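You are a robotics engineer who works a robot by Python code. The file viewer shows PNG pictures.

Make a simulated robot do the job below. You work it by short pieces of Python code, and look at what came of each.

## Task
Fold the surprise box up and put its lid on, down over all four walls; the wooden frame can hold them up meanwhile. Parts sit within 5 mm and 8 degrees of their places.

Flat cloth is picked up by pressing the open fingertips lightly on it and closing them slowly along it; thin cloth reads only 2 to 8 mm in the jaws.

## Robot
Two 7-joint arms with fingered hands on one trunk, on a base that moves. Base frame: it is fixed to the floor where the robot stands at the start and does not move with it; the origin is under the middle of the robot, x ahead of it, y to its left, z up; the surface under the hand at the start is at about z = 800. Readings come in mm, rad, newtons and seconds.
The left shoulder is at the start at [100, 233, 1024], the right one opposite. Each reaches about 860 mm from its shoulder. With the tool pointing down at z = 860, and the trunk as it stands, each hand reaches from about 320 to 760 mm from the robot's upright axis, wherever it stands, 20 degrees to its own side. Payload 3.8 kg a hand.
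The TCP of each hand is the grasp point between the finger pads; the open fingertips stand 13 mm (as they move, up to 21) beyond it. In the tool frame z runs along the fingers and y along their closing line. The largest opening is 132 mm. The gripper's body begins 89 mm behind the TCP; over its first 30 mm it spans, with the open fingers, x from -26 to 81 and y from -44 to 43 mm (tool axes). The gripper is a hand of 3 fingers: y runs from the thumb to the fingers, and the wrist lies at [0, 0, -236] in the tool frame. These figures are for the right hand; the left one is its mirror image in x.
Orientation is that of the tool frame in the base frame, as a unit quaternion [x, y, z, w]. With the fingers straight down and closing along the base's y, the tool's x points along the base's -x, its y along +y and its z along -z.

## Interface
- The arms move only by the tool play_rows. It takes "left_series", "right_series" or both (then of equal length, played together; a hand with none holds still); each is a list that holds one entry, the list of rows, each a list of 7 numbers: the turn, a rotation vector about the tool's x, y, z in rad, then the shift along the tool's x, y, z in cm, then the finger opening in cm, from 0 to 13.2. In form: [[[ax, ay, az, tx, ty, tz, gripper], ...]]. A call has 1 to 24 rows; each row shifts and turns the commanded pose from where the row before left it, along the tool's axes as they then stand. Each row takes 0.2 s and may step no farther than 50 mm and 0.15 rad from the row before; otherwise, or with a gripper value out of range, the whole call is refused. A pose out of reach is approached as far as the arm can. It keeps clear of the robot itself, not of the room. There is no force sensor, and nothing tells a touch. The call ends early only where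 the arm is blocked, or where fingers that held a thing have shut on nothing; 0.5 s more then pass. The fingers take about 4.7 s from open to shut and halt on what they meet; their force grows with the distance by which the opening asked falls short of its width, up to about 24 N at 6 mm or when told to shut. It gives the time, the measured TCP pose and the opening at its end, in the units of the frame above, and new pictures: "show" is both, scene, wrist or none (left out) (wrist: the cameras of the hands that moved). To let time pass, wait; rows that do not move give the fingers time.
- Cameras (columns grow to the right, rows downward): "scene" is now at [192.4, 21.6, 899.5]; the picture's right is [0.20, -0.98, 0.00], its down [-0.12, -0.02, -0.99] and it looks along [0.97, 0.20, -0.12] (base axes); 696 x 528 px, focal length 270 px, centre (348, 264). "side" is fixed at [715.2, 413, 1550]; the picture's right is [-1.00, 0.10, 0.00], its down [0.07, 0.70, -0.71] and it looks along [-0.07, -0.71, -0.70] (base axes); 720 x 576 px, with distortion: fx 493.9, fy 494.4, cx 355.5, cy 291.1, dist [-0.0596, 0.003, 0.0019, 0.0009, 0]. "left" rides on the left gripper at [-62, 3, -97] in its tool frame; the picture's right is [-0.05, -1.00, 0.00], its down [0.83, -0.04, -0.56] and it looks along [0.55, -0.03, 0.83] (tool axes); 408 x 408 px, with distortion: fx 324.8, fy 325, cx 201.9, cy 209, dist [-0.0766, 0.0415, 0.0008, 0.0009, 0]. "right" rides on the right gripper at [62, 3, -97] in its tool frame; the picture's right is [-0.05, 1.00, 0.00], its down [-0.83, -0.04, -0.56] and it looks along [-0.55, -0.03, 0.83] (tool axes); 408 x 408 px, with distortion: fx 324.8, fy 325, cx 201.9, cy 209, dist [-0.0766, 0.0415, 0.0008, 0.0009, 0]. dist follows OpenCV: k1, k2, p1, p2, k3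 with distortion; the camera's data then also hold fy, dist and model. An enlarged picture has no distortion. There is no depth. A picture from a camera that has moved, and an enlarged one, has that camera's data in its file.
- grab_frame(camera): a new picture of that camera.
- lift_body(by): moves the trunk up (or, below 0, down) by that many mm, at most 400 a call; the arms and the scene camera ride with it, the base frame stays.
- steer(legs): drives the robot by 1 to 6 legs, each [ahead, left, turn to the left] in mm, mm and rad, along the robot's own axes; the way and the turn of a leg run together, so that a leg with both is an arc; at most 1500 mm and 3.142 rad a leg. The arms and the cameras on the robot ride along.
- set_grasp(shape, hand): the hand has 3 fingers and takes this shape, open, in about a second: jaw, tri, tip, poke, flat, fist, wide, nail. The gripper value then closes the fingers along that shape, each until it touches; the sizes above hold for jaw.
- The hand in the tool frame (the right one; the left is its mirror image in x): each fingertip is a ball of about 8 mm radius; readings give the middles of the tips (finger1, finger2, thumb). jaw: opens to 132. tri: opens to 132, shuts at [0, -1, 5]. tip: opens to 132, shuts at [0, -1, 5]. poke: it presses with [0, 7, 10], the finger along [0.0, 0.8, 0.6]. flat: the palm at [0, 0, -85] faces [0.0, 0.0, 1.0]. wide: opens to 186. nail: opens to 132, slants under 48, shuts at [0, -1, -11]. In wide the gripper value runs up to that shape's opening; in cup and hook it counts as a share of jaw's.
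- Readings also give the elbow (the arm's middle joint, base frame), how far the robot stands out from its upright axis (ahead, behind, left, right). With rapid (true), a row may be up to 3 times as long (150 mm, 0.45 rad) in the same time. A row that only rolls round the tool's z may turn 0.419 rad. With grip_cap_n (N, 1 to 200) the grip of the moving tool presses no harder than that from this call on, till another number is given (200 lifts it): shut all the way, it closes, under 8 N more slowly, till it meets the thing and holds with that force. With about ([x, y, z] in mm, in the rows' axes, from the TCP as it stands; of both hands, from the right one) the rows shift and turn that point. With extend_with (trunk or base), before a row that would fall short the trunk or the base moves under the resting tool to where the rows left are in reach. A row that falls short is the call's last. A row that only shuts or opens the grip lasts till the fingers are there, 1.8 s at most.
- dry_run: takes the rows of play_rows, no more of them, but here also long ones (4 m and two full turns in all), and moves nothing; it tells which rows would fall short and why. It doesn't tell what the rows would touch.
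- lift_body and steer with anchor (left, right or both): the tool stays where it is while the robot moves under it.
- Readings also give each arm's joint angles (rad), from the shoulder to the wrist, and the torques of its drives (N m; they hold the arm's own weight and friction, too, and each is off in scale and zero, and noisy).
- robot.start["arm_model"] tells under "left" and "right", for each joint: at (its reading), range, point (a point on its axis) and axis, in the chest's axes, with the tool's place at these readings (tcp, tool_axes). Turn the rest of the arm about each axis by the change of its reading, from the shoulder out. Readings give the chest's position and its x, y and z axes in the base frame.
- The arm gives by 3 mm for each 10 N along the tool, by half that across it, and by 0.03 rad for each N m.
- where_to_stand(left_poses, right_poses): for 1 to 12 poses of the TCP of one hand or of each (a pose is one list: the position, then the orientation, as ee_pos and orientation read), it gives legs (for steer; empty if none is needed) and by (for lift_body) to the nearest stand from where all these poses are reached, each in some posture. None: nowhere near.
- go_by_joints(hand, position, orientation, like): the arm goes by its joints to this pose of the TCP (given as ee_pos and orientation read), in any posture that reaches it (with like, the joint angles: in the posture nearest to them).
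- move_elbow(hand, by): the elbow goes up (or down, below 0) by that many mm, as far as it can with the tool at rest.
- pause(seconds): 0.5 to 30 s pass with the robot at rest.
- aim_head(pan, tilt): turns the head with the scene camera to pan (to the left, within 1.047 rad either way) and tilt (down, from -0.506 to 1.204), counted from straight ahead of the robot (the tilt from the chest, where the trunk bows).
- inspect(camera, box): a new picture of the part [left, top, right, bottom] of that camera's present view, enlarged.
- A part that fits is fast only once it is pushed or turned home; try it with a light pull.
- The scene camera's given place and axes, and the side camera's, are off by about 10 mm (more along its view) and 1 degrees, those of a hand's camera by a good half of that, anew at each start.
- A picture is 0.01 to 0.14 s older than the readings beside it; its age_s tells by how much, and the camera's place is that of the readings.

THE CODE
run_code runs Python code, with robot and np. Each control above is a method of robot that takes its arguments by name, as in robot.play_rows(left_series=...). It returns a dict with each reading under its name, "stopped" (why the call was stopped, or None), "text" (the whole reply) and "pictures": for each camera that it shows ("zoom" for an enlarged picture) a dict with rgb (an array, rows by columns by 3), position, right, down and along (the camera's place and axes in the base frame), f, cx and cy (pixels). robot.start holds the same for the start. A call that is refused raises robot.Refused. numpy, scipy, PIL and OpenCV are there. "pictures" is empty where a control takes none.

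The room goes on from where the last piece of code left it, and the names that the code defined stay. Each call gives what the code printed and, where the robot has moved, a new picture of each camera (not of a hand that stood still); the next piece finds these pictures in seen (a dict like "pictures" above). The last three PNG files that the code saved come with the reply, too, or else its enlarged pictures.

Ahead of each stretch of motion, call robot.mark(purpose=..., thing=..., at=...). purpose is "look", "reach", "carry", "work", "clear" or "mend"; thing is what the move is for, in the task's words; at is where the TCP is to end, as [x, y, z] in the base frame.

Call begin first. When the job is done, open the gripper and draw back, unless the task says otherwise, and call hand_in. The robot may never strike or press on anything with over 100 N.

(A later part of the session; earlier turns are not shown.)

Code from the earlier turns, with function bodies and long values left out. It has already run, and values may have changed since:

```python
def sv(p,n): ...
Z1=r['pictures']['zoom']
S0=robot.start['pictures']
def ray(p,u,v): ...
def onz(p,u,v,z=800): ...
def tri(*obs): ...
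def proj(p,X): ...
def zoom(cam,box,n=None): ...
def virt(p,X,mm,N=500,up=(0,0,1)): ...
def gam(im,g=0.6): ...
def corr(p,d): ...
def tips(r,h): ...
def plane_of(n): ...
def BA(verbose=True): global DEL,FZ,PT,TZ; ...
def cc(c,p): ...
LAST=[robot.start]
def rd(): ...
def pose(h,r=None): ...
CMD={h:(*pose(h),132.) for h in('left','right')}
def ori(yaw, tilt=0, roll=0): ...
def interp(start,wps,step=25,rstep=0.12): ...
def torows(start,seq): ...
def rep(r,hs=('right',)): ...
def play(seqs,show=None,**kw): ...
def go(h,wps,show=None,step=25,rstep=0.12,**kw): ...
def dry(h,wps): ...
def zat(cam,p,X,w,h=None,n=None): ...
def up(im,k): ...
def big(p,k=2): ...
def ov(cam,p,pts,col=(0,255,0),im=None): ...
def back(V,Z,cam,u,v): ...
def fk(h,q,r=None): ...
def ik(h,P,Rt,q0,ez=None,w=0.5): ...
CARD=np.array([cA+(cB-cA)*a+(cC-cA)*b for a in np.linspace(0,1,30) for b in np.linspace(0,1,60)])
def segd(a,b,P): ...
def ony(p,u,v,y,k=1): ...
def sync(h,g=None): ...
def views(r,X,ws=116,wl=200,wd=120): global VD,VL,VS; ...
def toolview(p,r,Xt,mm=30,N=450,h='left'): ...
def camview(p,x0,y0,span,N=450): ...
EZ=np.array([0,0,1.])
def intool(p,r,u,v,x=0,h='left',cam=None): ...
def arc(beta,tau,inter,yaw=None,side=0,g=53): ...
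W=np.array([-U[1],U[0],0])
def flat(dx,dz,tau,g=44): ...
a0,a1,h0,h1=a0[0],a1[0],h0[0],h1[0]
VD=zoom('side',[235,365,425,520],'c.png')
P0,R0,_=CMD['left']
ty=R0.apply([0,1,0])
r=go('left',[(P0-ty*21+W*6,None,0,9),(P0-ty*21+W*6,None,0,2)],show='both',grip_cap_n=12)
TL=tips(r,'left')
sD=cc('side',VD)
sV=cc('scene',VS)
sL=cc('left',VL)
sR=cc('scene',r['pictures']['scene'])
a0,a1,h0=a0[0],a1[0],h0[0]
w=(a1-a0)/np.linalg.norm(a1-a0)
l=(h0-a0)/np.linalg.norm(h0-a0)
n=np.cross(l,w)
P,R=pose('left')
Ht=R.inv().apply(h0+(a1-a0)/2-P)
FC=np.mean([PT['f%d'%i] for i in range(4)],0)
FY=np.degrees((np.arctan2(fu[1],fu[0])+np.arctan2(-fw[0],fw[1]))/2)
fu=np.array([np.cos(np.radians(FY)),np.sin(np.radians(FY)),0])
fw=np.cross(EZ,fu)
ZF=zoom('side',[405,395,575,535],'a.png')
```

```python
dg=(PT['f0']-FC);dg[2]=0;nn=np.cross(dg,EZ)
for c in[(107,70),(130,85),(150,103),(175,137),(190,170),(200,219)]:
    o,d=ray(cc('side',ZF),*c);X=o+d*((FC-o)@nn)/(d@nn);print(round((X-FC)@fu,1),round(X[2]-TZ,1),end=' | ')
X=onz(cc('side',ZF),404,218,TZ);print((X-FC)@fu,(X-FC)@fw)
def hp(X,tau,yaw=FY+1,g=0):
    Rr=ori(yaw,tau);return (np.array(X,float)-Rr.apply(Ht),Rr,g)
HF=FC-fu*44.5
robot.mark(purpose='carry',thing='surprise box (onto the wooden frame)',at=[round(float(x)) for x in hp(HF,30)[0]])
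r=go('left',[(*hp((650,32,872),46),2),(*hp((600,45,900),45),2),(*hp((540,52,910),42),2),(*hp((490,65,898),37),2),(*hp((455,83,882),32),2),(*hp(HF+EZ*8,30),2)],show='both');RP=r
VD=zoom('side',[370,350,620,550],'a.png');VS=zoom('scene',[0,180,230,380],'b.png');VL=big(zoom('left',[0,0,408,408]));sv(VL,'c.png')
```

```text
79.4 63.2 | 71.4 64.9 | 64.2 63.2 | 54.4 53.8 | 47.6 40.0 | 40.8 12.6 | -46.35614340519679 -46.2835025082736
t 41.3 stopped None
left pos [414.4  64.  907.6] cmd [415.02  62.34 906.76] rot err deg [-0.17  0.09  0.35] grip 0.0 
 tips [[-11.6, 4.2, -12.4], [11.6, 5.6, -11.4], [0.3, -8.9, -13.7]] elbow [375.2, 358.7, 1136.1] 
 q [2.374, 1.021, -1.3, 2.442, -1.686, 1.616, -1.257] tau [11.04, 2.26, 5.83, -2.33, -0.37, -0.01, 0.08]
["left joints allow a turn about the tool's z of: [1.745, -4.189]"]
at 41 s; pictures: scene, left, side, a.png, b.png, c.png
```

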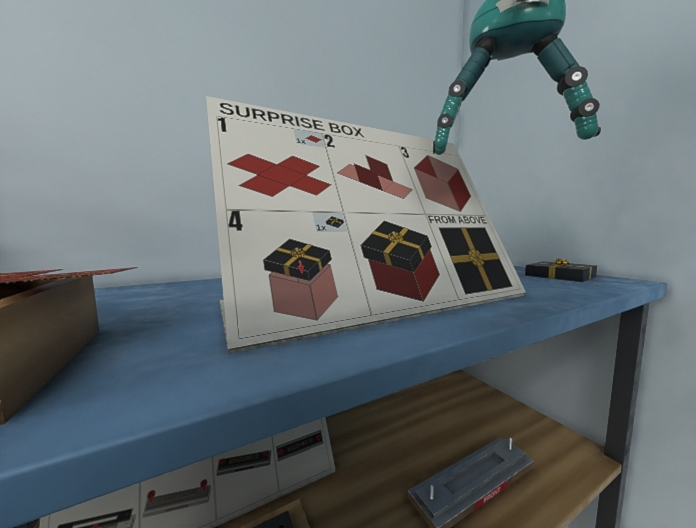

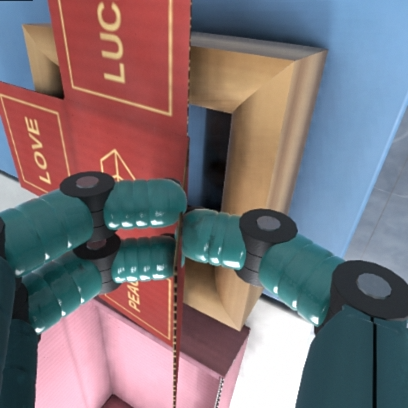

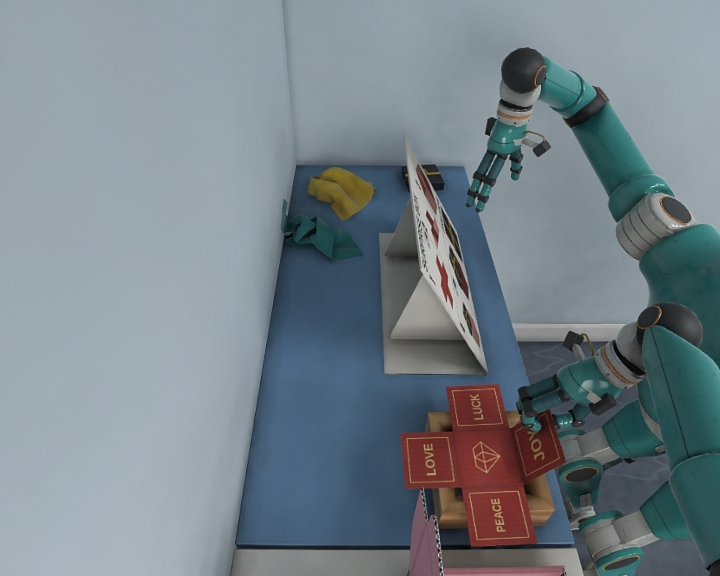

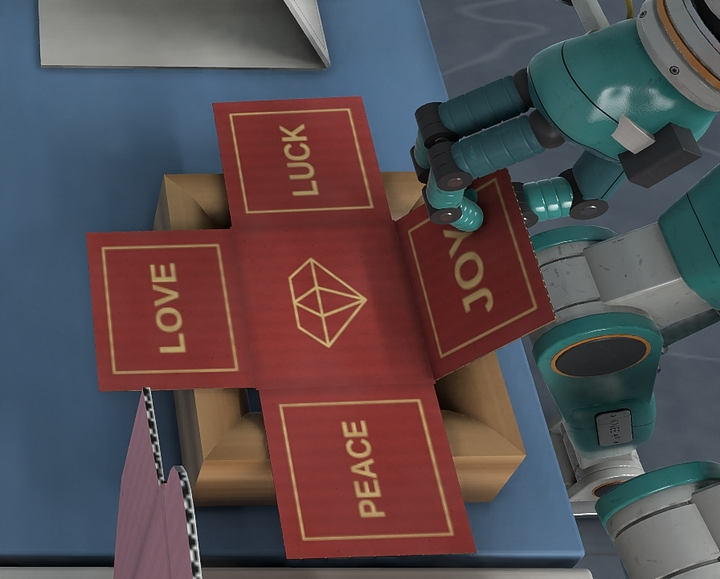

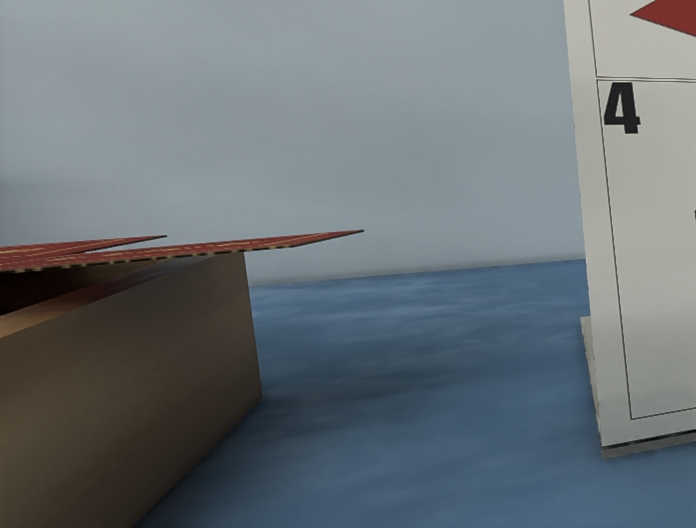

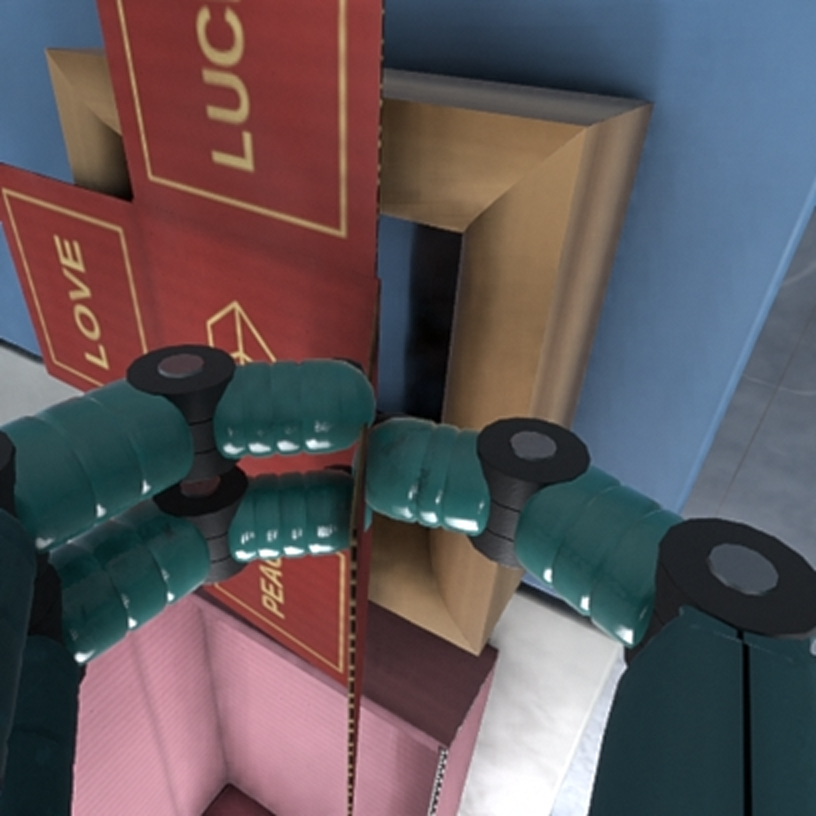

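```python
sD=cc('side',VD);sV=cc('scene',VS);sL=cc('left',VL)
def fr(X): X=np.array(X);return np.array([(X-FC)@fu,(X-FC)@fw,X[2]])
for n,t in dict(nr=tri((sD,394,222),(sL,378,280)),fr=tri((sD,231,228),(sL,132,202)),luckfar=tri((sD,213,103),(sV,364,230)),lucknear=tri((sD,360,96),(sV,292,246)),lover=tri((sD,87,233),(sV,167,236)),f0=tri((sD,163,174),(sL,46,48)),f2=tri((sD,526,455),(sL,480,655))).items(): print(n,fr(t[0]),t[1])
print('f1',fr(onz(sL,653,103,FZ)))
for z in(868,872): print(z,[fr(onz(sD,*c,z))[:2] for c in[(436,381),(258,388),(99,391),(287,558),(477,553)]])
```

```text
nr [-42.7  -43.49 869.32] [0.1, 0.1]
fr [ 46.87 -43.78 864.16] [0.1, 0.1]
luckfar [  45.89 -122.96  868.26] [0.5, 0.5]
lucknear [ -40.59 -122.11  874.  ] [1.2, 1.2]
lover [126.77 -42.38 862.4 ] [0.3, 0.3]
f0 [ 79.57 -80.92 859.22] [0.5, 0.5]
f2 [-82.12  79.63 860.17] [1.3, 1.3]
f1 [-93.31 -86.74 861.55]
868 [array([-43.12,  45.14]), array([47.9 , 47.64]), array([128.42,  48.2 ]), array([ 47.84, 127.51]), array([-41.06, 126.46])]
872 [array([-41.67,  46.88]), array([48.81, 49.37]), array([128.87,  49.93]), array([ 48.76, 128.78]), array([-39.62, 127.73])]
at 41 s; pictures: none, as the robot has not moved
```

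```python
OFF=np.array([-0.3,1.6,0.9])   # measured minus my bookkeeping of the command
def thumb_t(g): return np.array([0,-(9.3+g/2),np.interp(g,[48,72],[-11.8,4])])
def tp(u,w,z,tau,g,yaw=FY+1):
    Rr=ori(yaw,tau);X=FC+fu*u+fw*w;X[2]=z
    return (X-Rr.apply(thumb_t(g))-OFF,Rr,g)
P,R=pose('left');t0=fr(P+R.apply(thumb_t(0)));print(t0)
robot.mark(purpose='carry',thing='surprise box (lay it flat on the wooden frame)',at=[round(float(x)) for x in tp(-106,t0[1]-1,856,23,46)[0]])
seq=[]
for i,(s,g) in enumerate(zip([0,0.03,0.1,0.22,0.38,0.55,0.72,0.86,0.96,1],[4,9,14,19,24,29,34,39,43,46])):
    u=t0[0]+(-106-t0[0])*np.sin(s*np.pi/2);z=t0[2]+(856-t0[2])*s
    p,Rr,_=tp(u,t0[1]-1*s,z,30-7*s,g);seq.append((p,Rr,max(g,14)))
dry('left',[seq[4],seq[-1]])
r=play({'left':seq},show='both');RQ=r
VD=zoom('side',[370,350,620,550],'a.png');VS=zoom('scene',[0,180,230,380],'b.png');VL=big(zoom('left',[0,0,408,408]));sv(VL,'c.png')
```

```text
[-74.3  -27.74 913.13]
['every row is in reach', 'left fingertips at the last pose, as now bent (base frame): [[400.0, 51.0, 871.0], [403.0, 75.0, 871.0], [389.0, 64.0, 867.0]]']
t 43.7 stopped None
left pos [401.7  63.4 859. ] cmd [403.35  62.74 856.86] rot err deg [-0.19  0.07  0.2 ] grip 42.6 
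 tips [[-11.8, 30.9, -10.3], [12.0, 30.5, -11.3], [-0.1, -32.4, -12.2]] elbow [388.2, 355.5, 1105.8] 
 q [2.269, 0.993, -1.342, 2.436, -1.709, 1.573, -1.251] tau [10.7, 2.91, 6.04, -1.18, -0.43, -0.04, 0.1]
["left joints allow a turn about the tool's z of: [1.745, -4.363]"]
at 44 s; pictures: scene, left, side, a.png, b.png, c.png
```

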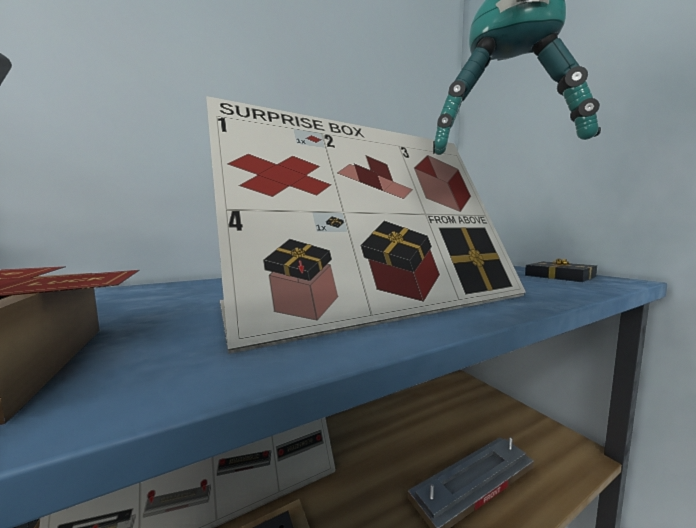

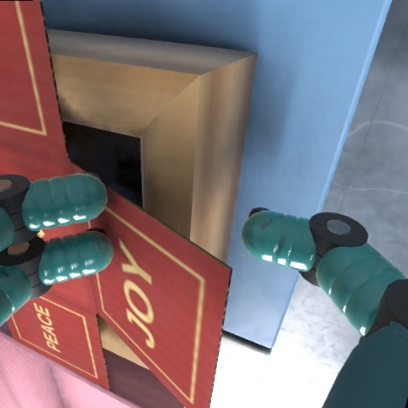

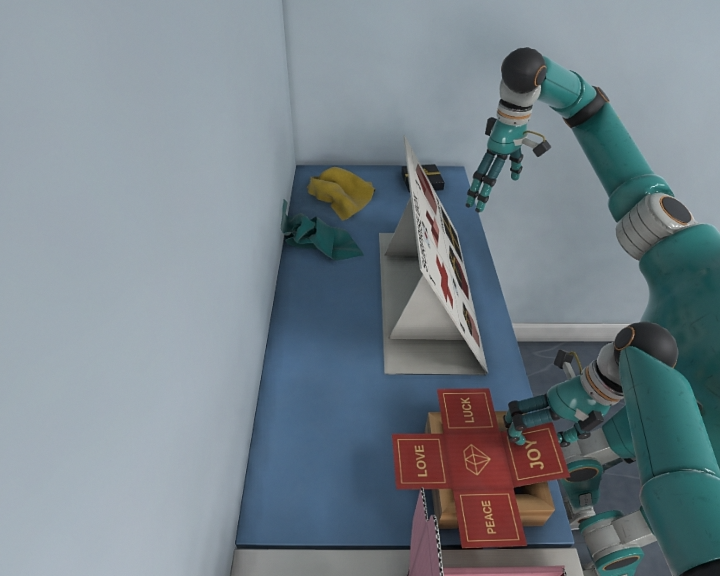

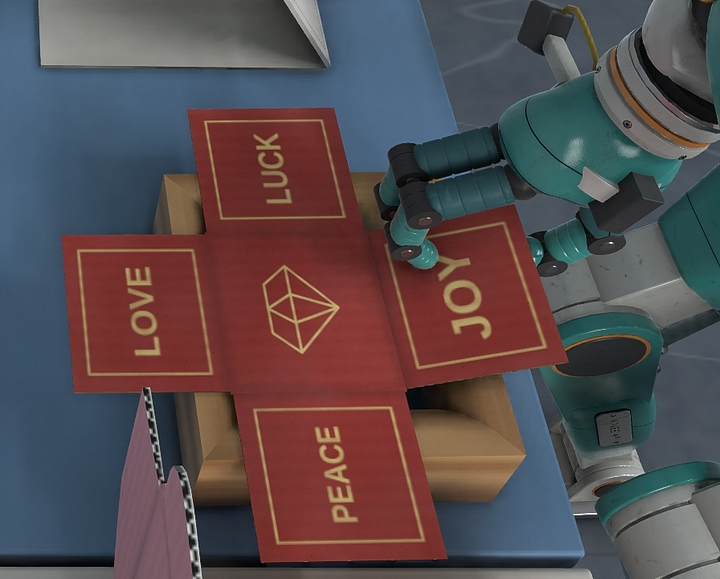

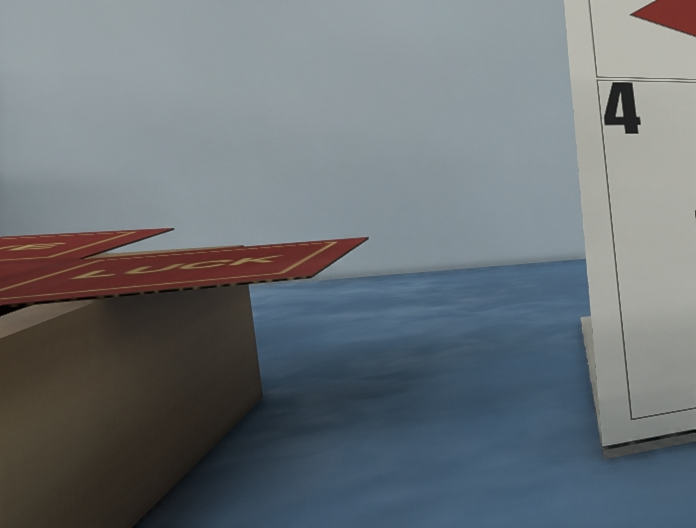

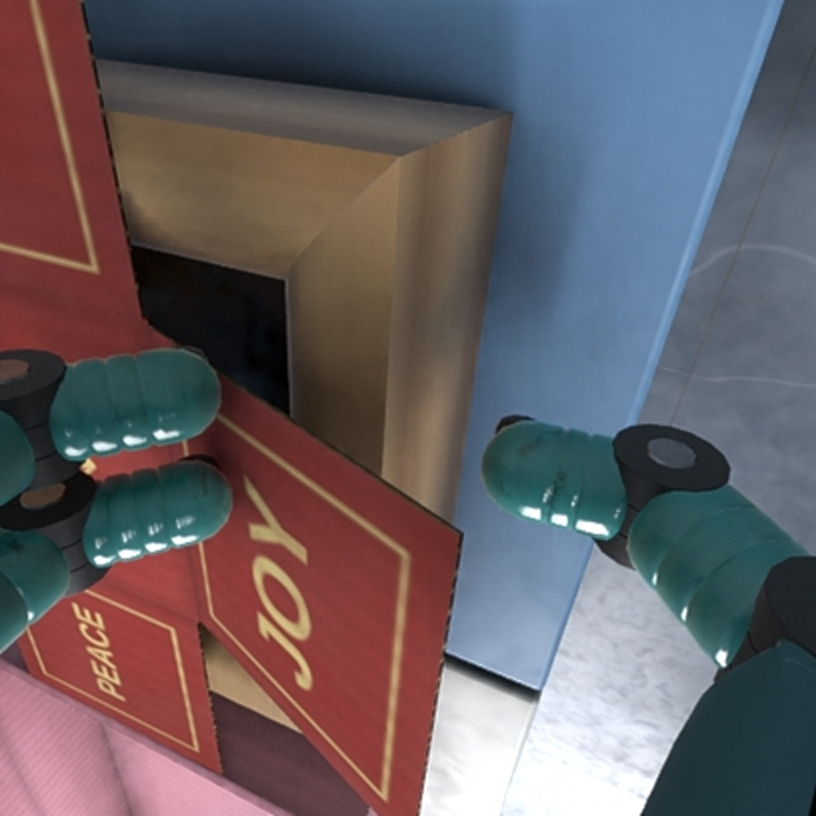

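```python
sD=cc('side',VD);sV=cc('scene',VS);sL=cc('left',VL)
for n,t in dict(nr=tri((sD,365,232),(sL,147,321)),joyr=tri((sD,516,207),(sL,461,534)),luckfar=tri((sD,188,110),(sV,369,237)),lucknear=tri((sD,333,108),(sV,313,278)),lover=tri((sD,62,236),(sV,174,228)),nl=tri((sD,407,389),(sL,200,622))).items(): print(n,fr(t[0]),t[1])
print('f1',fr(onz(sL,400,157,FZ)))
for z in(860,863): print(z,[fr(onz(sD,*c,z))[:2] for c in[(365,232),(207,234),(233,393),(407,389),(261,562),(447,559)]])
print([fr(t) for t in tips(r,'left')])
```

```text
nr [-27.97 -41.79 861.58] [0.3, 0.3]
joyr [-103.64  -40.52  889.26] [0.1, 0.1]
luckfar [  60.47 -121.55  863.78] [0.2, 0.2]
lucknear [ -26.7  -122.23  862.48] [0.8, 0.8]
lover [141.01 -39.94 864.32] [0.1, 0.1]
nl [-29.36  47.23 863.24] [0.4, 0.4]
f1 [-80.48 -79.41 861.55]
860 [array([-28.35, -42.88]), array([ 59.88, -42.68]), array([59.26, 46.6 ]), array([-30.08,  45.61]), array([ 58.52, 126.57]), array([-29.09, 126.36])]
863 [array([-27.35, -41.21]), array([ 60.51, -41.01]), array([59.89, 47.89]), array([-29.07,  46.9 ]), array([ 59.16, 127.51]), array([-28.07, 127.3 ])]
[array([-48.41, -40.69, 880.6 ]), array([-49.53, -16.9 , 881.43]), array([-107.52,  -29.8 ,  857.46])]
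at 44 s; pictures: none, as the robot has not moved
```

```python
OFF=np.array([-1.0,1.2,1.4])
robot.mark(purpose='reach',thing='surprise box (thumb onto its base)',at=[round(float(x)) for x in tp(18,3,872,20,132)[0]])
r=go('left',[(*tp(-120,-29,863,22,72),5),(*tp(-122,-27,900,21,96),4),(*tp(-105,-22,930,20,108),2),(*tp(-40,-7,928,20,124),3),(*tp(8,2,900,20,132),2),(*tp(18,3,880,20,132),2)],show='both');RR=r
print([fr(t) for t in tips(r,'left')])
VD=zoom('side',[370,350,620,550],'a.png')
```

```text
t 47.7 stopped None
left pos [565.5  81.5 908.7] cmd [565.24  82.11 908.11] rot err deg [ 0.13  0.02 -0.08] grip 131.8 
 tips [[-11.8, 74.2, 5.3], [11.8, 74.6, 6.0], [0.3, -76.0, 4.0]] elbow [379.6, 367.9, 1105.9] 
 q [2.251, 1.025, -1.314, 1.827, -1.627, 1.522, -1.894] tau [13.33, 3.67, 7.2, -0.82, -0.37, -0.34, 0.14]
["left joints allow a turn about the tool's z of: [1.047, -4.887]"]
[array([160.58,  -7.93, 928.94]), array([160.75,  15.68, 928.41]), array([ 18.68,   1.48, 879.11])]
at 48 s; pictures: scene, left, side, a.png
```

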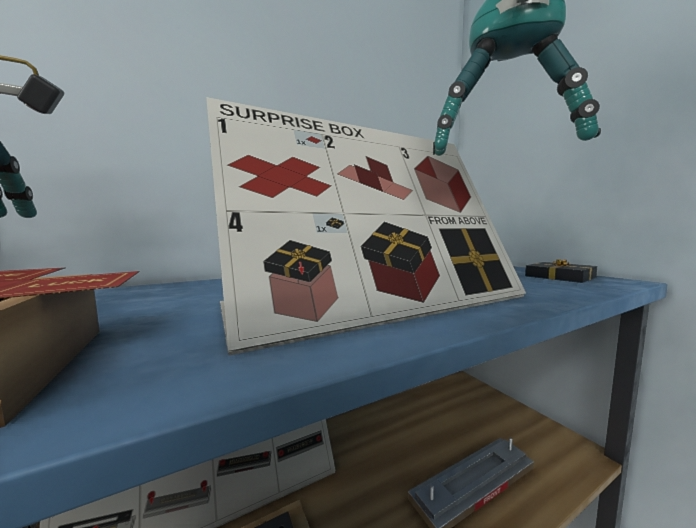

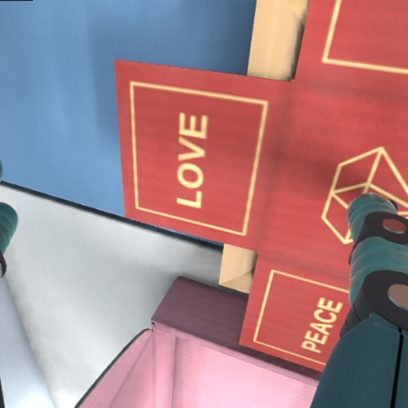

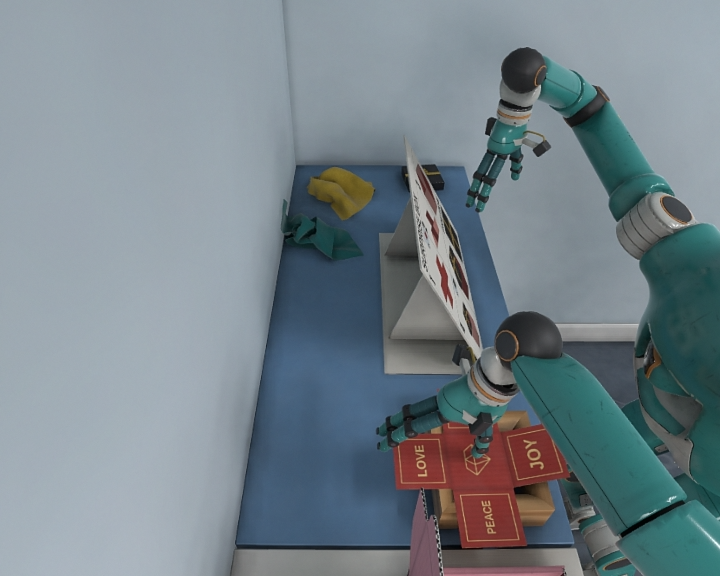

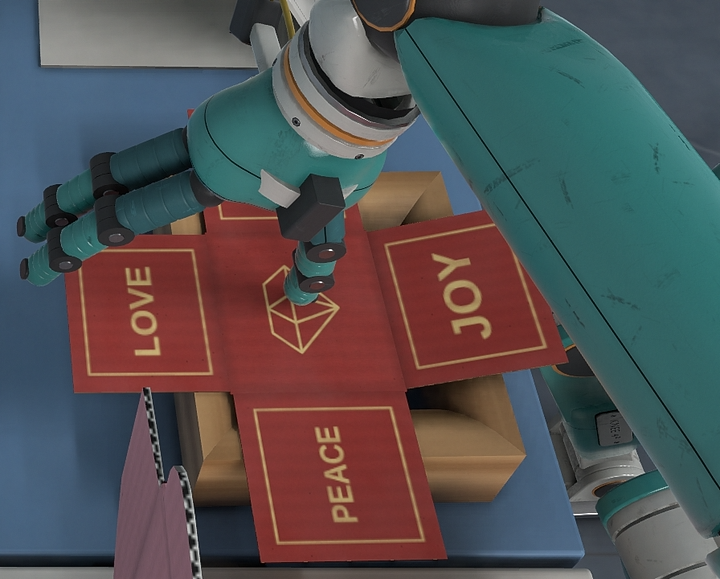

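```python
robot.mark(purpose='work',thing='surprise box (press its base down into the frame to fold the walls up)',at=[round(float(x)) for x in tp(2,0.5,810,20,132)[0]])
r=go('left',[(*tp(18,3.5,869,20,132),2),(*tp(9,1.8,866,20,132),3),(*tp(1.5,0.5,862,20,132),3),(*tp(1.5,0.5,850,20,132),3)],show='both');RS=r
print([fr(t) for t in tips(r,'left')])
VD=zoom('side',[370,350,620,550],'a.png');VL=big(zoom('left',[0,0,408,408]));sv(VL,'b.png')
```

```text
t 50.4 stopped None
left pos [546.4  81.3 880.8] cmd [548.59  81.   878.11] rot err deg [ 0.44 -0.15 -0.11] grip 131.8 
 tips [[-11.8, 74.2, 5.3], [11.8, 74.6, 6.0], [-0.4, -76.4, 3.8]] elbow [382.7, 370.2, 1091.4] 
 q [2.204, 1.037, -1.328, 1.923, -1.669, 1.496, -1.813] tau [11.65, 2.33, 5.91, -0.53, -0.33, -0.26, 0.12]
["left joints allow a turn about the tool's z of: [1.047, -4.887]"]
[array([141.67,  -9.7 , 900.68]), array([141.84,  13.91, 900.08]), array([ -0.93,  -1.07, 851.65])]
at 51 s; pictures: scene, left, side, a.png, b.png
```

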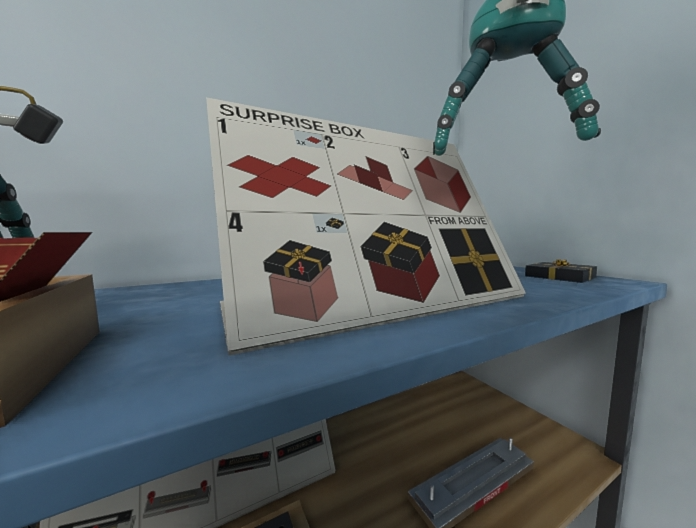

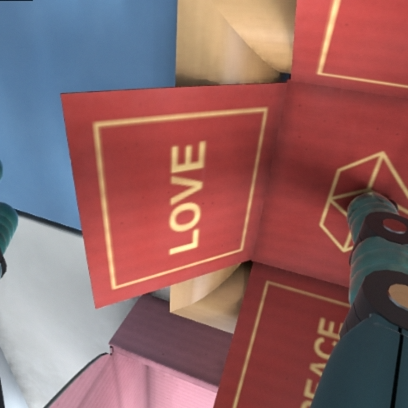

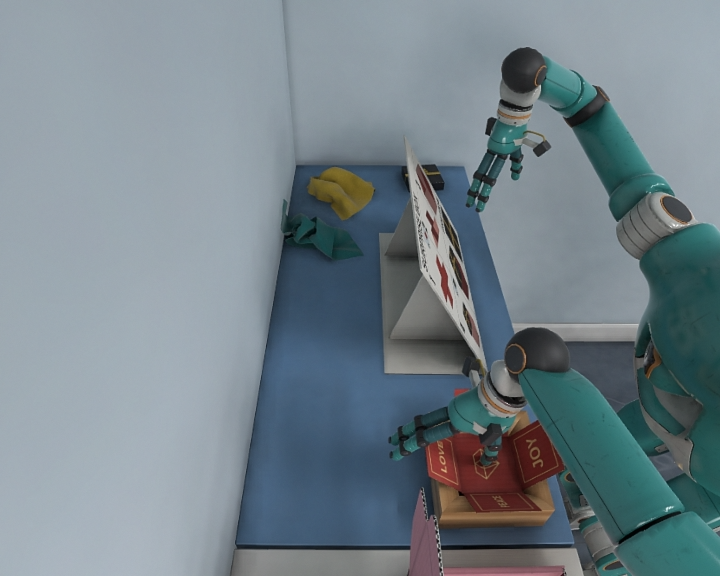

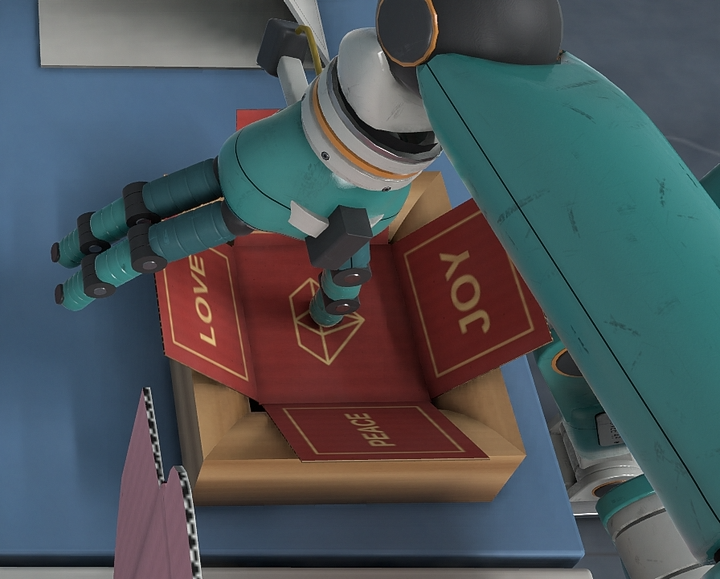

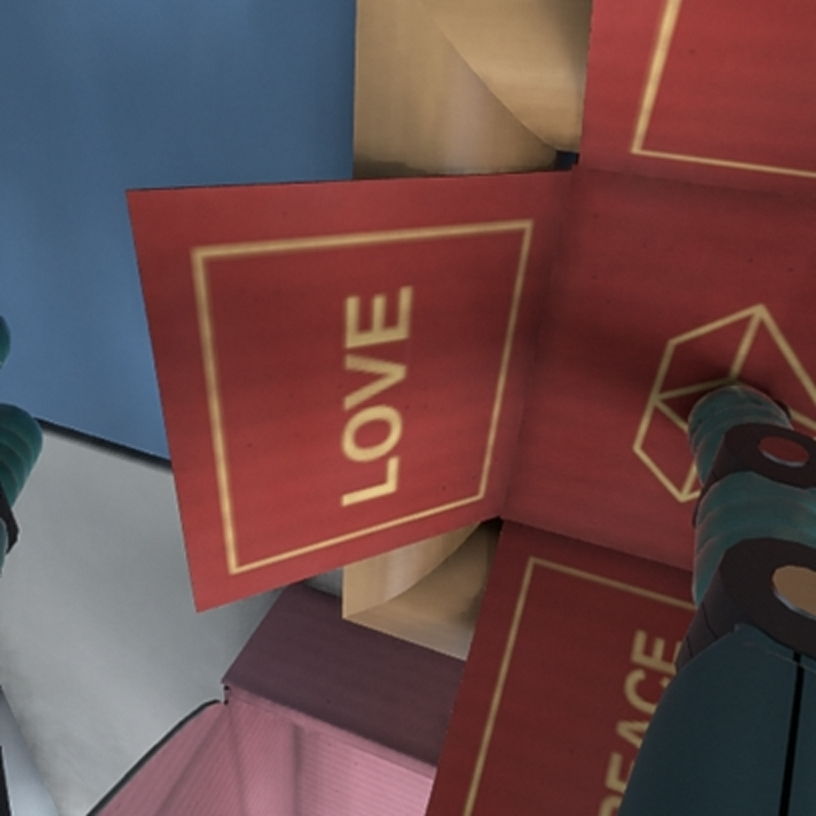

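```python
sD=cc('side',VD);sL=cc('left',VL)
fl=tri((sD,260,402),(sL,501,518));print('far left',fr(fl[0]),fl[1],[fr(onz(sD,*c,843)) for c in[(431,400),(392,245)]],fr(onz(sL,575,168,843)))
r=go('left',[(*tp(2,1,816,20,132),7),(*tp(2,1,806,20,132),3)],show='both');RT=r
print([fr(t) for t in tips(r,'left')],fk('left',r['left_joint angles'])[0])
VD=zoom('side',[370,350,620,550],'a.png');VL=big(zoom('left',[0,0,408,408]));sv(VL,'b.png');VS=zoom('scene',[0,220,150,335],'c.png')
```

```text
far left [ 41.48  44.1  842.47] [0.8, 0.8] [array([-46.93,  44.23, 843.  ]), array([-47.57, -44.09, 843.  ])] [ 40.53 -45.04 843.  ]
t 53.0 stopped None
left pos [548.5  81.9 839.1] cmd [549.13  81.45 834.11] rot err deg [ 0.44 -0.18  0.05] grip 131.7 
 tips [[-11.8, 74.2, 5.3], [11.8, 74.6, 6.0], [-0.3, -75.4, 4.3]] elbow [386.1, 374.4, 1070.8] 
 q [2.131, 1.025, -1.36, 1.937, -1.751, 1.44, -1.792] tau [9.88, 1.87, 4.56, -0.18, 0.01, -0.19, 0.08]
["left joints allow a turn about the tool's z of: [1.222, -4.887]"]
[array([143.68,  -9.13, 858.97]), array([143.92,  14.47, 858.39]), array([  2.21,   0.03, 809.81])] [549.6   81.08 838.42]
at 53 s; pictures: scene, left, side, a.png, b.png, c.png
```

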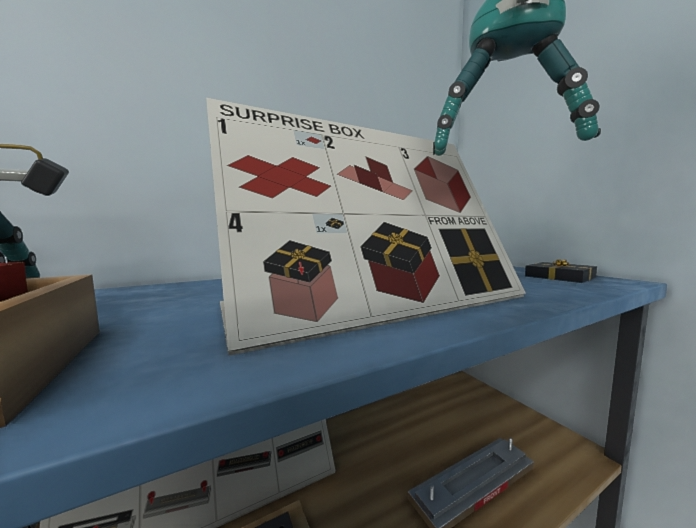

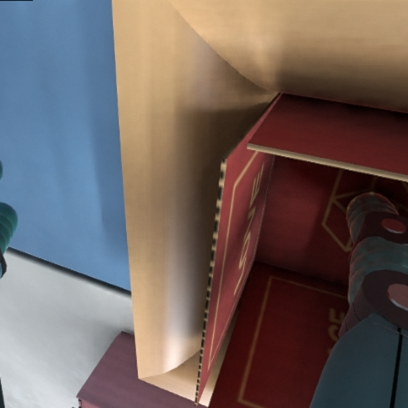

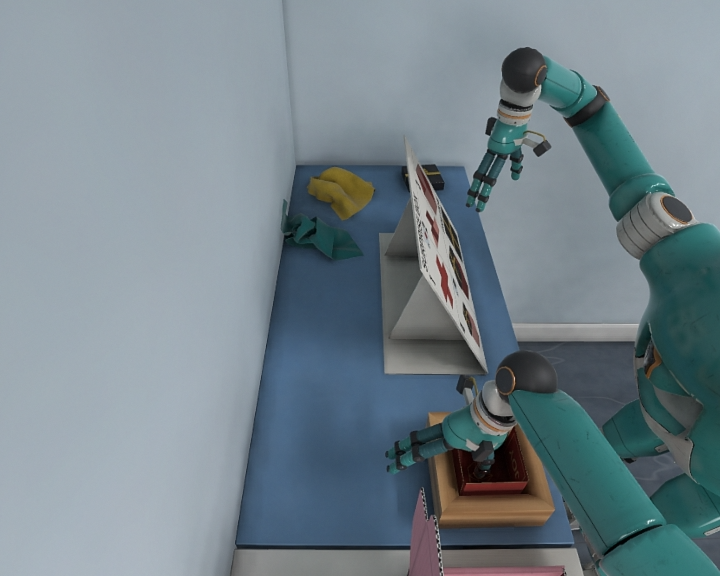

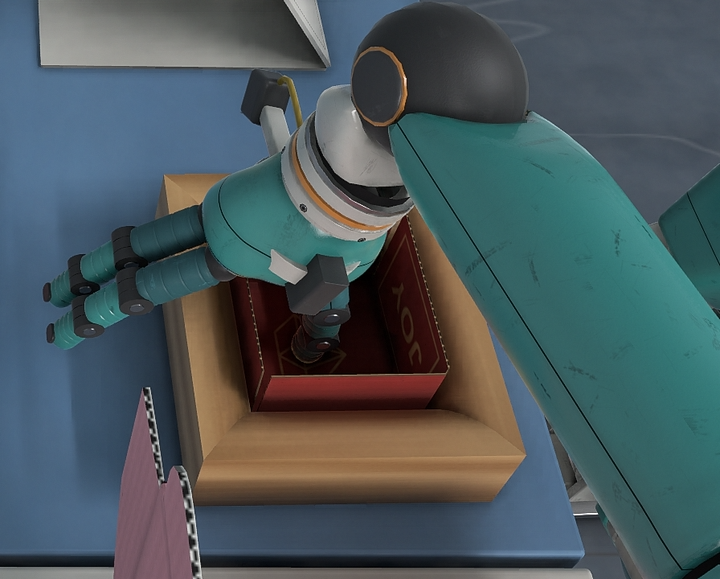

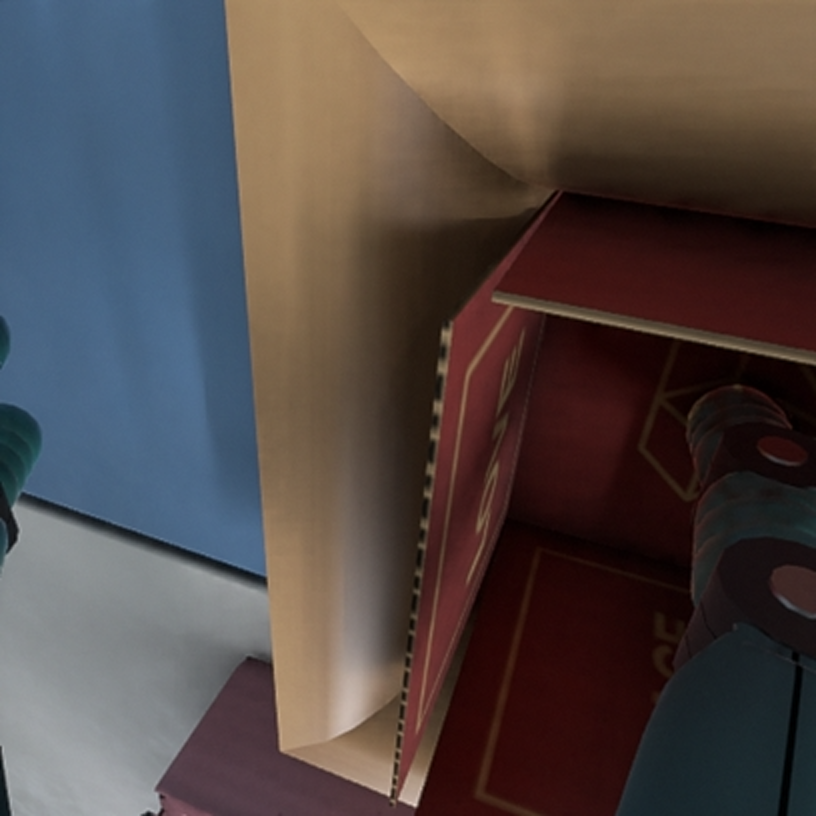

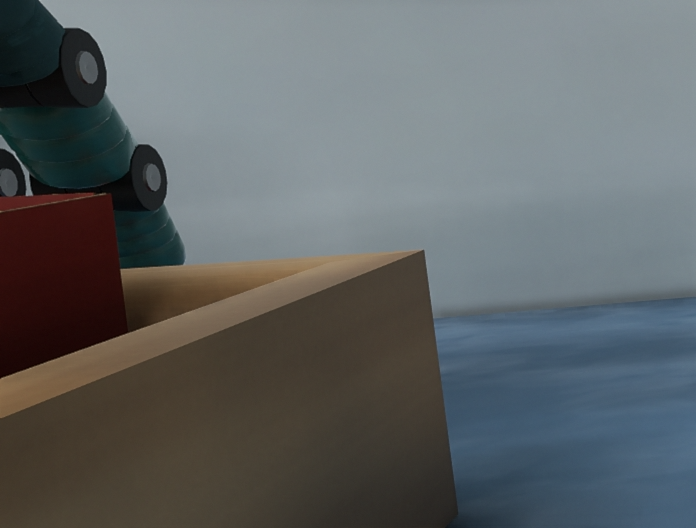

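```python
ZL1=big(zoom('right',[35,260,145,370]));sv(ZL1,'a.png')
ZL2=zoom('scene',[505,230,625,310],'b.png')
ZL3=zoom('side',[380,140,480,220],'c.png')
```

```text
at 53 s; pictures: a.png, b.png, c.png
```

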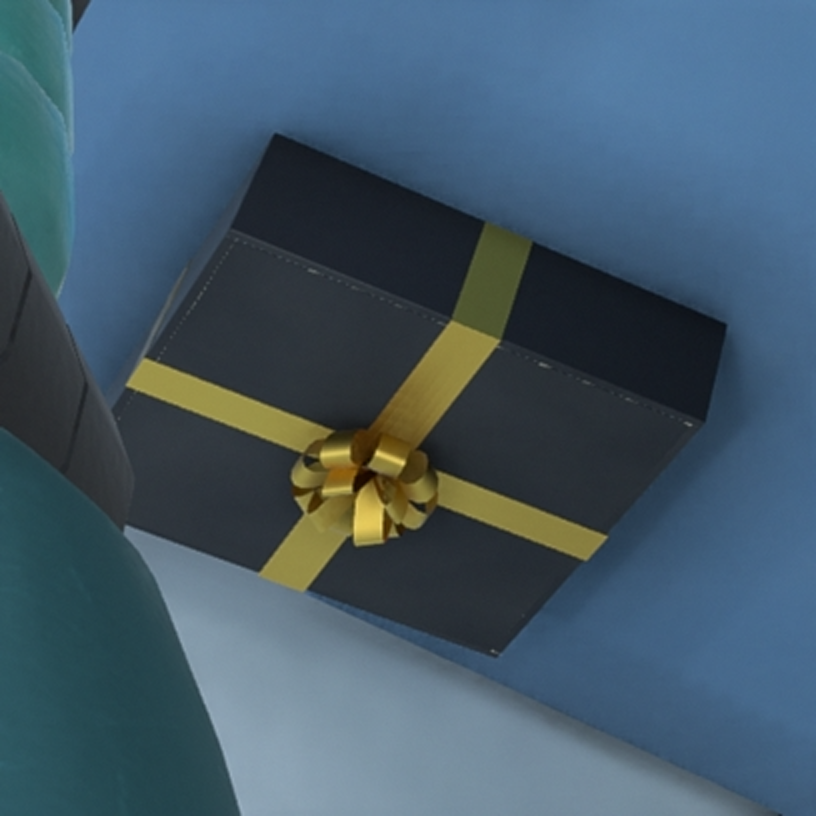

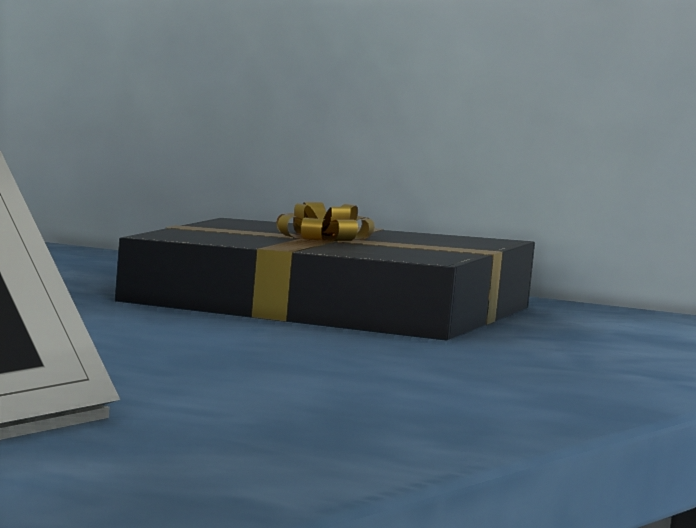

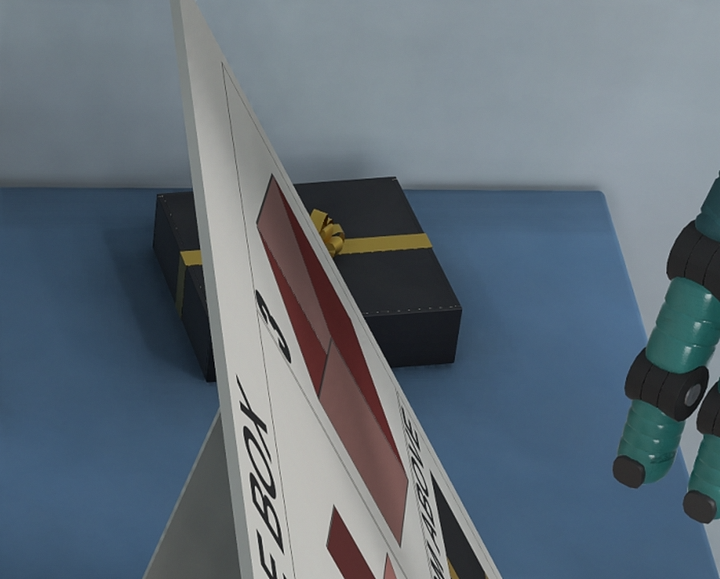

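```python
A,B,Cc=cc('right',ZL1),cc('scene',ZL2),cc('side',ZL3)
Ls=dict(t_nl=tri((A,229,230),(B,455,267),(Cc,462,307)),b_nl=tri((A,275,133),(B,447,339),(Cc,455,362)),t_fl=tri((A,706,421),(B,120,238)),b_fl=tri((A,727,323),(B,115,301),(Cc,207,381)),t_fr=tri((A,498,657),(B,219,218),(Cc,157,194)),t_nr=tri((B,534,241),(Cc,396,177)))
for k,v in Ls.items(): print(k,v)
print([onz(A,*c,TZ) for c in[(275,133),(727,323)]],[onz(A,*c,TZ+24.5) for c in[(229,230),(706,421),(498,657)]])
print('side wall',[onz(A,*c,TZ) for c in[(520,690),(770,812)]])
sync('right',132)
q=np.array(LAST[0]['right_joint angles'])
for roll in(0,10,15,20):
    Rg=ori(3,0,-roll);print(roll,Rg.apply([0,0,1]))
    qq,e=ik('right',np.array([402,-774,820]),Rg,q);pts=fk('right',qq)[2];print(qq,e,pts[[3,5]],segd(pts[4]+(pts[4]-pts[5])*.5,pts[5],CARD))
    dry('right',[((370,-620,950),ori(15,0,-roll/2),132),((402,-765,870),Rg,132),((402,-774,820),Rg,132)])
    for yaw in(FY,FY+90):
        qq,e=ik('right',np.array([477,86,880]),ori(yaw,0,-roll),q);pts=fk('right',qq)[2];print('  box',round(yaw),qq,round(e,1),pts[3],pts[5],round(segd(pts[4]+(pts[4]-pts[5])*.5,pts[5],CARD)))
```

```text
t_nl (array([ 350.3 , -723.72,  823.02]), [1.9, 1.0, 1.6])
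b_nl (array([ 350.22, -722.72,  799.14]), [1.8, 0.9, 1.5])
t_fl (array([ 446.18, -713.56,  824.94]), [0.3, 0.3])
b_fl (array([ 448.61, -718.3 ,  798.98]), [2.0, 1.1, 1.4])
t_fr (array([ 453.44, -816.94,  823.15]), [1.8, 1.4, 1.3])
t_nr (array([ 355.82, -821.75,  823.62]), [1.1, 1.1])
[array([ 348.43, -720.36,  799.83]), array([ 446.15, -715.25,  799.83])] [array([ 348.37, -720.1 ,  824.33]), array([ 446.19, -714.48,  824.33]), array([ 450.8 , -812.96,  824.33])]
side wall [array([ 474.18, -861.7 ,  799.83]), array([ 549.34, -871.44,  799.83])]
0 [ 0.  0. -1.]
[ 1.65  1.69 -1.48  0.43  2.03 -1.54 -0.91] 0.016983353956836072 [[ 226.38 -531.88 1050.96]
 [ 402.01 -773.96 1056.36]] 224.27331265657054
['every row is in reach', 'right fingertips at the last pose, as now bent (base frame): [[477.0, -758.0, 813.0], [478.0, -782.0, 813.0], [329.0, -778.0, 814.0]]']
  box -5 [ 2.41  0.53 -1.46  1.45  1.89 -1.52  1.51] 0.0 [ 406.97 -204.7  1121.69] [ 476.99   86.06 1116.36] 128
  box 85 [ 2.34  0.52 -1.36  1.45  1.81 -1.6  -0.04] 0.0 [ 412.73 -205.74 1101.39] [ 476.95   86.02 1116.36] 115
10 [ 0.01 -0.17 -0.98]
[ 1.82  1.89 -1.67  0.92  1.89 -1.31 -0.62] 0.003972344831007545 [[ 170.34 -543.97 1085.39]
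 [ 399.87 -732.98 1052.77]] 222.08736157931355
['every row is in reach', 'right fingertips at the last pose, as now bent (base frame): [[477.0, -759.0, 811.0], [478.0, -783.0, 815.0], [329.0, -779.0, 814.0]]']
  box -5 [ 2.45  0.4  -1.51  1.29  1.91 -1.67  1.47] 0.0 [ 399.18 -160.73 1123.2 ] [ 480.42  126.96 1112.76] 139
  box 85 [ 2.37  0.53 -1.38  1.6   1.67 -1.57  0.1 ] 0.0 [ 410.58 -208.58 1110.55] [ 436.05   89.45 1112.76] 121
15 [ 0.01 -0.26 -0.97]
[ 1.86  1.94 -1.69  1.07  1.77 -1.25 -0.5 ] 0.0027842654434865337 [[ 154.41 -545.83 1091.12]
 [ 398.82 -712.87 1048.3 ]] 207.53154531618785
['every row is in reach', 'right fingertips at the last pose, as now bent (base frame): [[477.0, -760.0, 810.0], [478.0, -783.0, 816.0], [329.0, -779.0, 814.0]]']
  box -5 [ 2.46  0.33 -1.53  1.2   1.91 -1.75  1.44] 0.0 [ 393.79 -138.5  1120.59] [ 482.1   147.02 1108.29] 145
  box 85 [ 2.38  0.53 -1.39  1.67  1.59 -1.57  0.16] 0.0 [ 409.68 -207.88 1113.55] [ 415.99   91.13 1108.3 ] 124
20 [ 0.02 -0.34 -0.94]
[ 1.88  1.98 -1.7   1.19  1.65 -1.21 -0.38] 0.0020540858271662554 [[ 142.22 -546.89 1094.46]
 [ 397.79 -693.23 1042.1 ]] 189.63471415930675
['every row is in reach', 'right fingertips at the last pose, as now bent (base frame): [[477.0, -761.0, 809.0], [478.0, -783.0, 817.0], [329.0, -779.0, 814.0]]']
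  box -5 [ 2.47  0.25 -1.55  1.1   1.91 -1.83  1.41] 0.0 [ 387.27 -116.2  1115.62] [ 483.74  166.62 1102.09] 152
  box 85 [ 2.39  0.53 -1.4   1.73  1.51 -1.58  0.23] 0.0 [ 408.97 -205.79 1115.4 ] [ 396.39   92.77 1102.09] 126
at 53 s; pictures: scene, side
```

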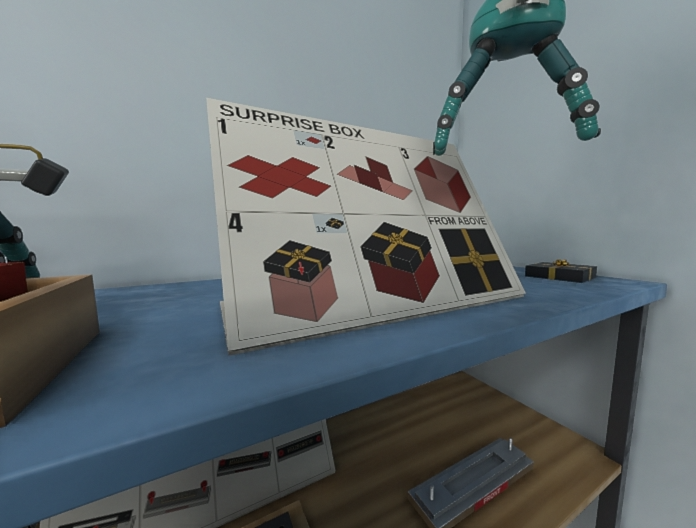

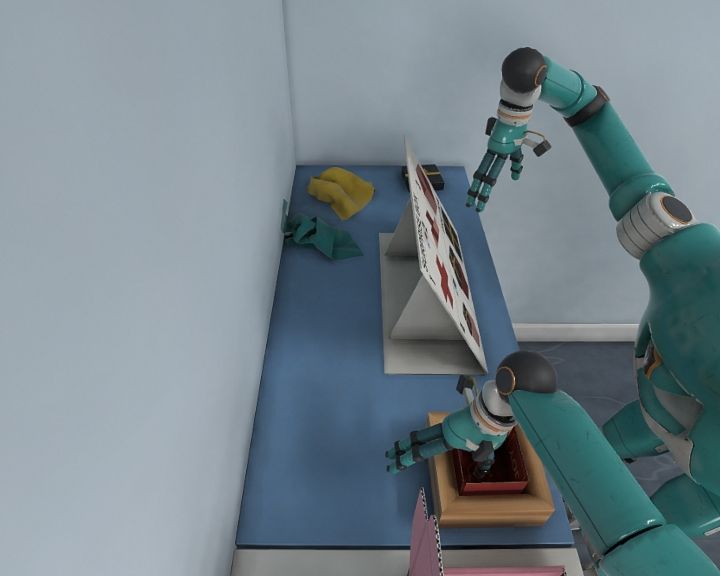

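```python
robot.mark(purpose='reach',thing='lid (while the left hand draws out of the box)',at=[400,-767,824])
r=robot.set_grasp(shape='jaw',hand='right');LAST[0]=r;sync('right',132)
Rg=ori(3,0,-5)
sl=interp(CMD['left'],[(*tp(2,1,820,20,132),2),(*tp(0,1,915,20,132),4),((520,150,990),ori(8,14),132,3),((440,310,1020),ori(35,4),132,5)])
sr=interp(CMD['right'],[((350,-440,1005),ori(36,0,-1),132,2),((375,-620,965),ori(16,0,-4),126,6),((397,-745,900),ori(5,0,-5),120,4),((400,-764,865),Rg,116,2)])
r=play({'left':sl,'right':sr},show='both');RU=r
print(tips(r,'right'))
VD=zoom('side',[420,390,570,510],'a.png');VR=big(zoom('right',[0,0,408,408]));sv(VR,'b.png');VS=zoom('scene',[500,215,630,315],'c.png')
```

```text
t 57.1 stopped None
left pos [ 439.6  309.9 1022. ] cmd [ 440.  310. 1020.] rot err deg [-0.15 -0.03 -0.08] grip 131.1 
 tips [[-11.8, 74.2, 5.3], [11.8, 74.6, 6.0], [-0.7, -75.9, 4.4]] elbow [240.5, 504.8, 1135.8] 
 q [2.365, 1.634, -1.176, 1.915, -1.148, 1.946, -1.627] tau [8.53, -0.61, 5.76, -2.27, -0.06, -0.11, -0.01]
right pos [ 399.  -764.5  861.8] cmd [ 400. -764.  865.] rot err deg [-0.12  0.05 -0.08] grip 114.3 
 tips [[12.2, 66.6, 4.4], [-12.5, 65.2, 5.6], [0.2, -67.3, 4.4]] elbow [178.3, -539.6, 1088.7] 
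 q [1.941, 1.869, -1.646, 0.789, 1.881, -1.501, -0.709] tau [6.37, 5.26, 4.7, -1.31, -0.12, 0.21, -0.08]
["left joints allow a turn about the tool's z of: [1.396, -4.712]", "right joints allow a turn about the tool's z of: [3.665, -2.269]"]
[[ 464.88 -749.15  856.49]
 [ 464.81 -773.91  857.42]
 [ 331.82 -768.31  857.27]]
at 57 s; pictures: scene, right, left, side, a.png, b.png, c.png
```

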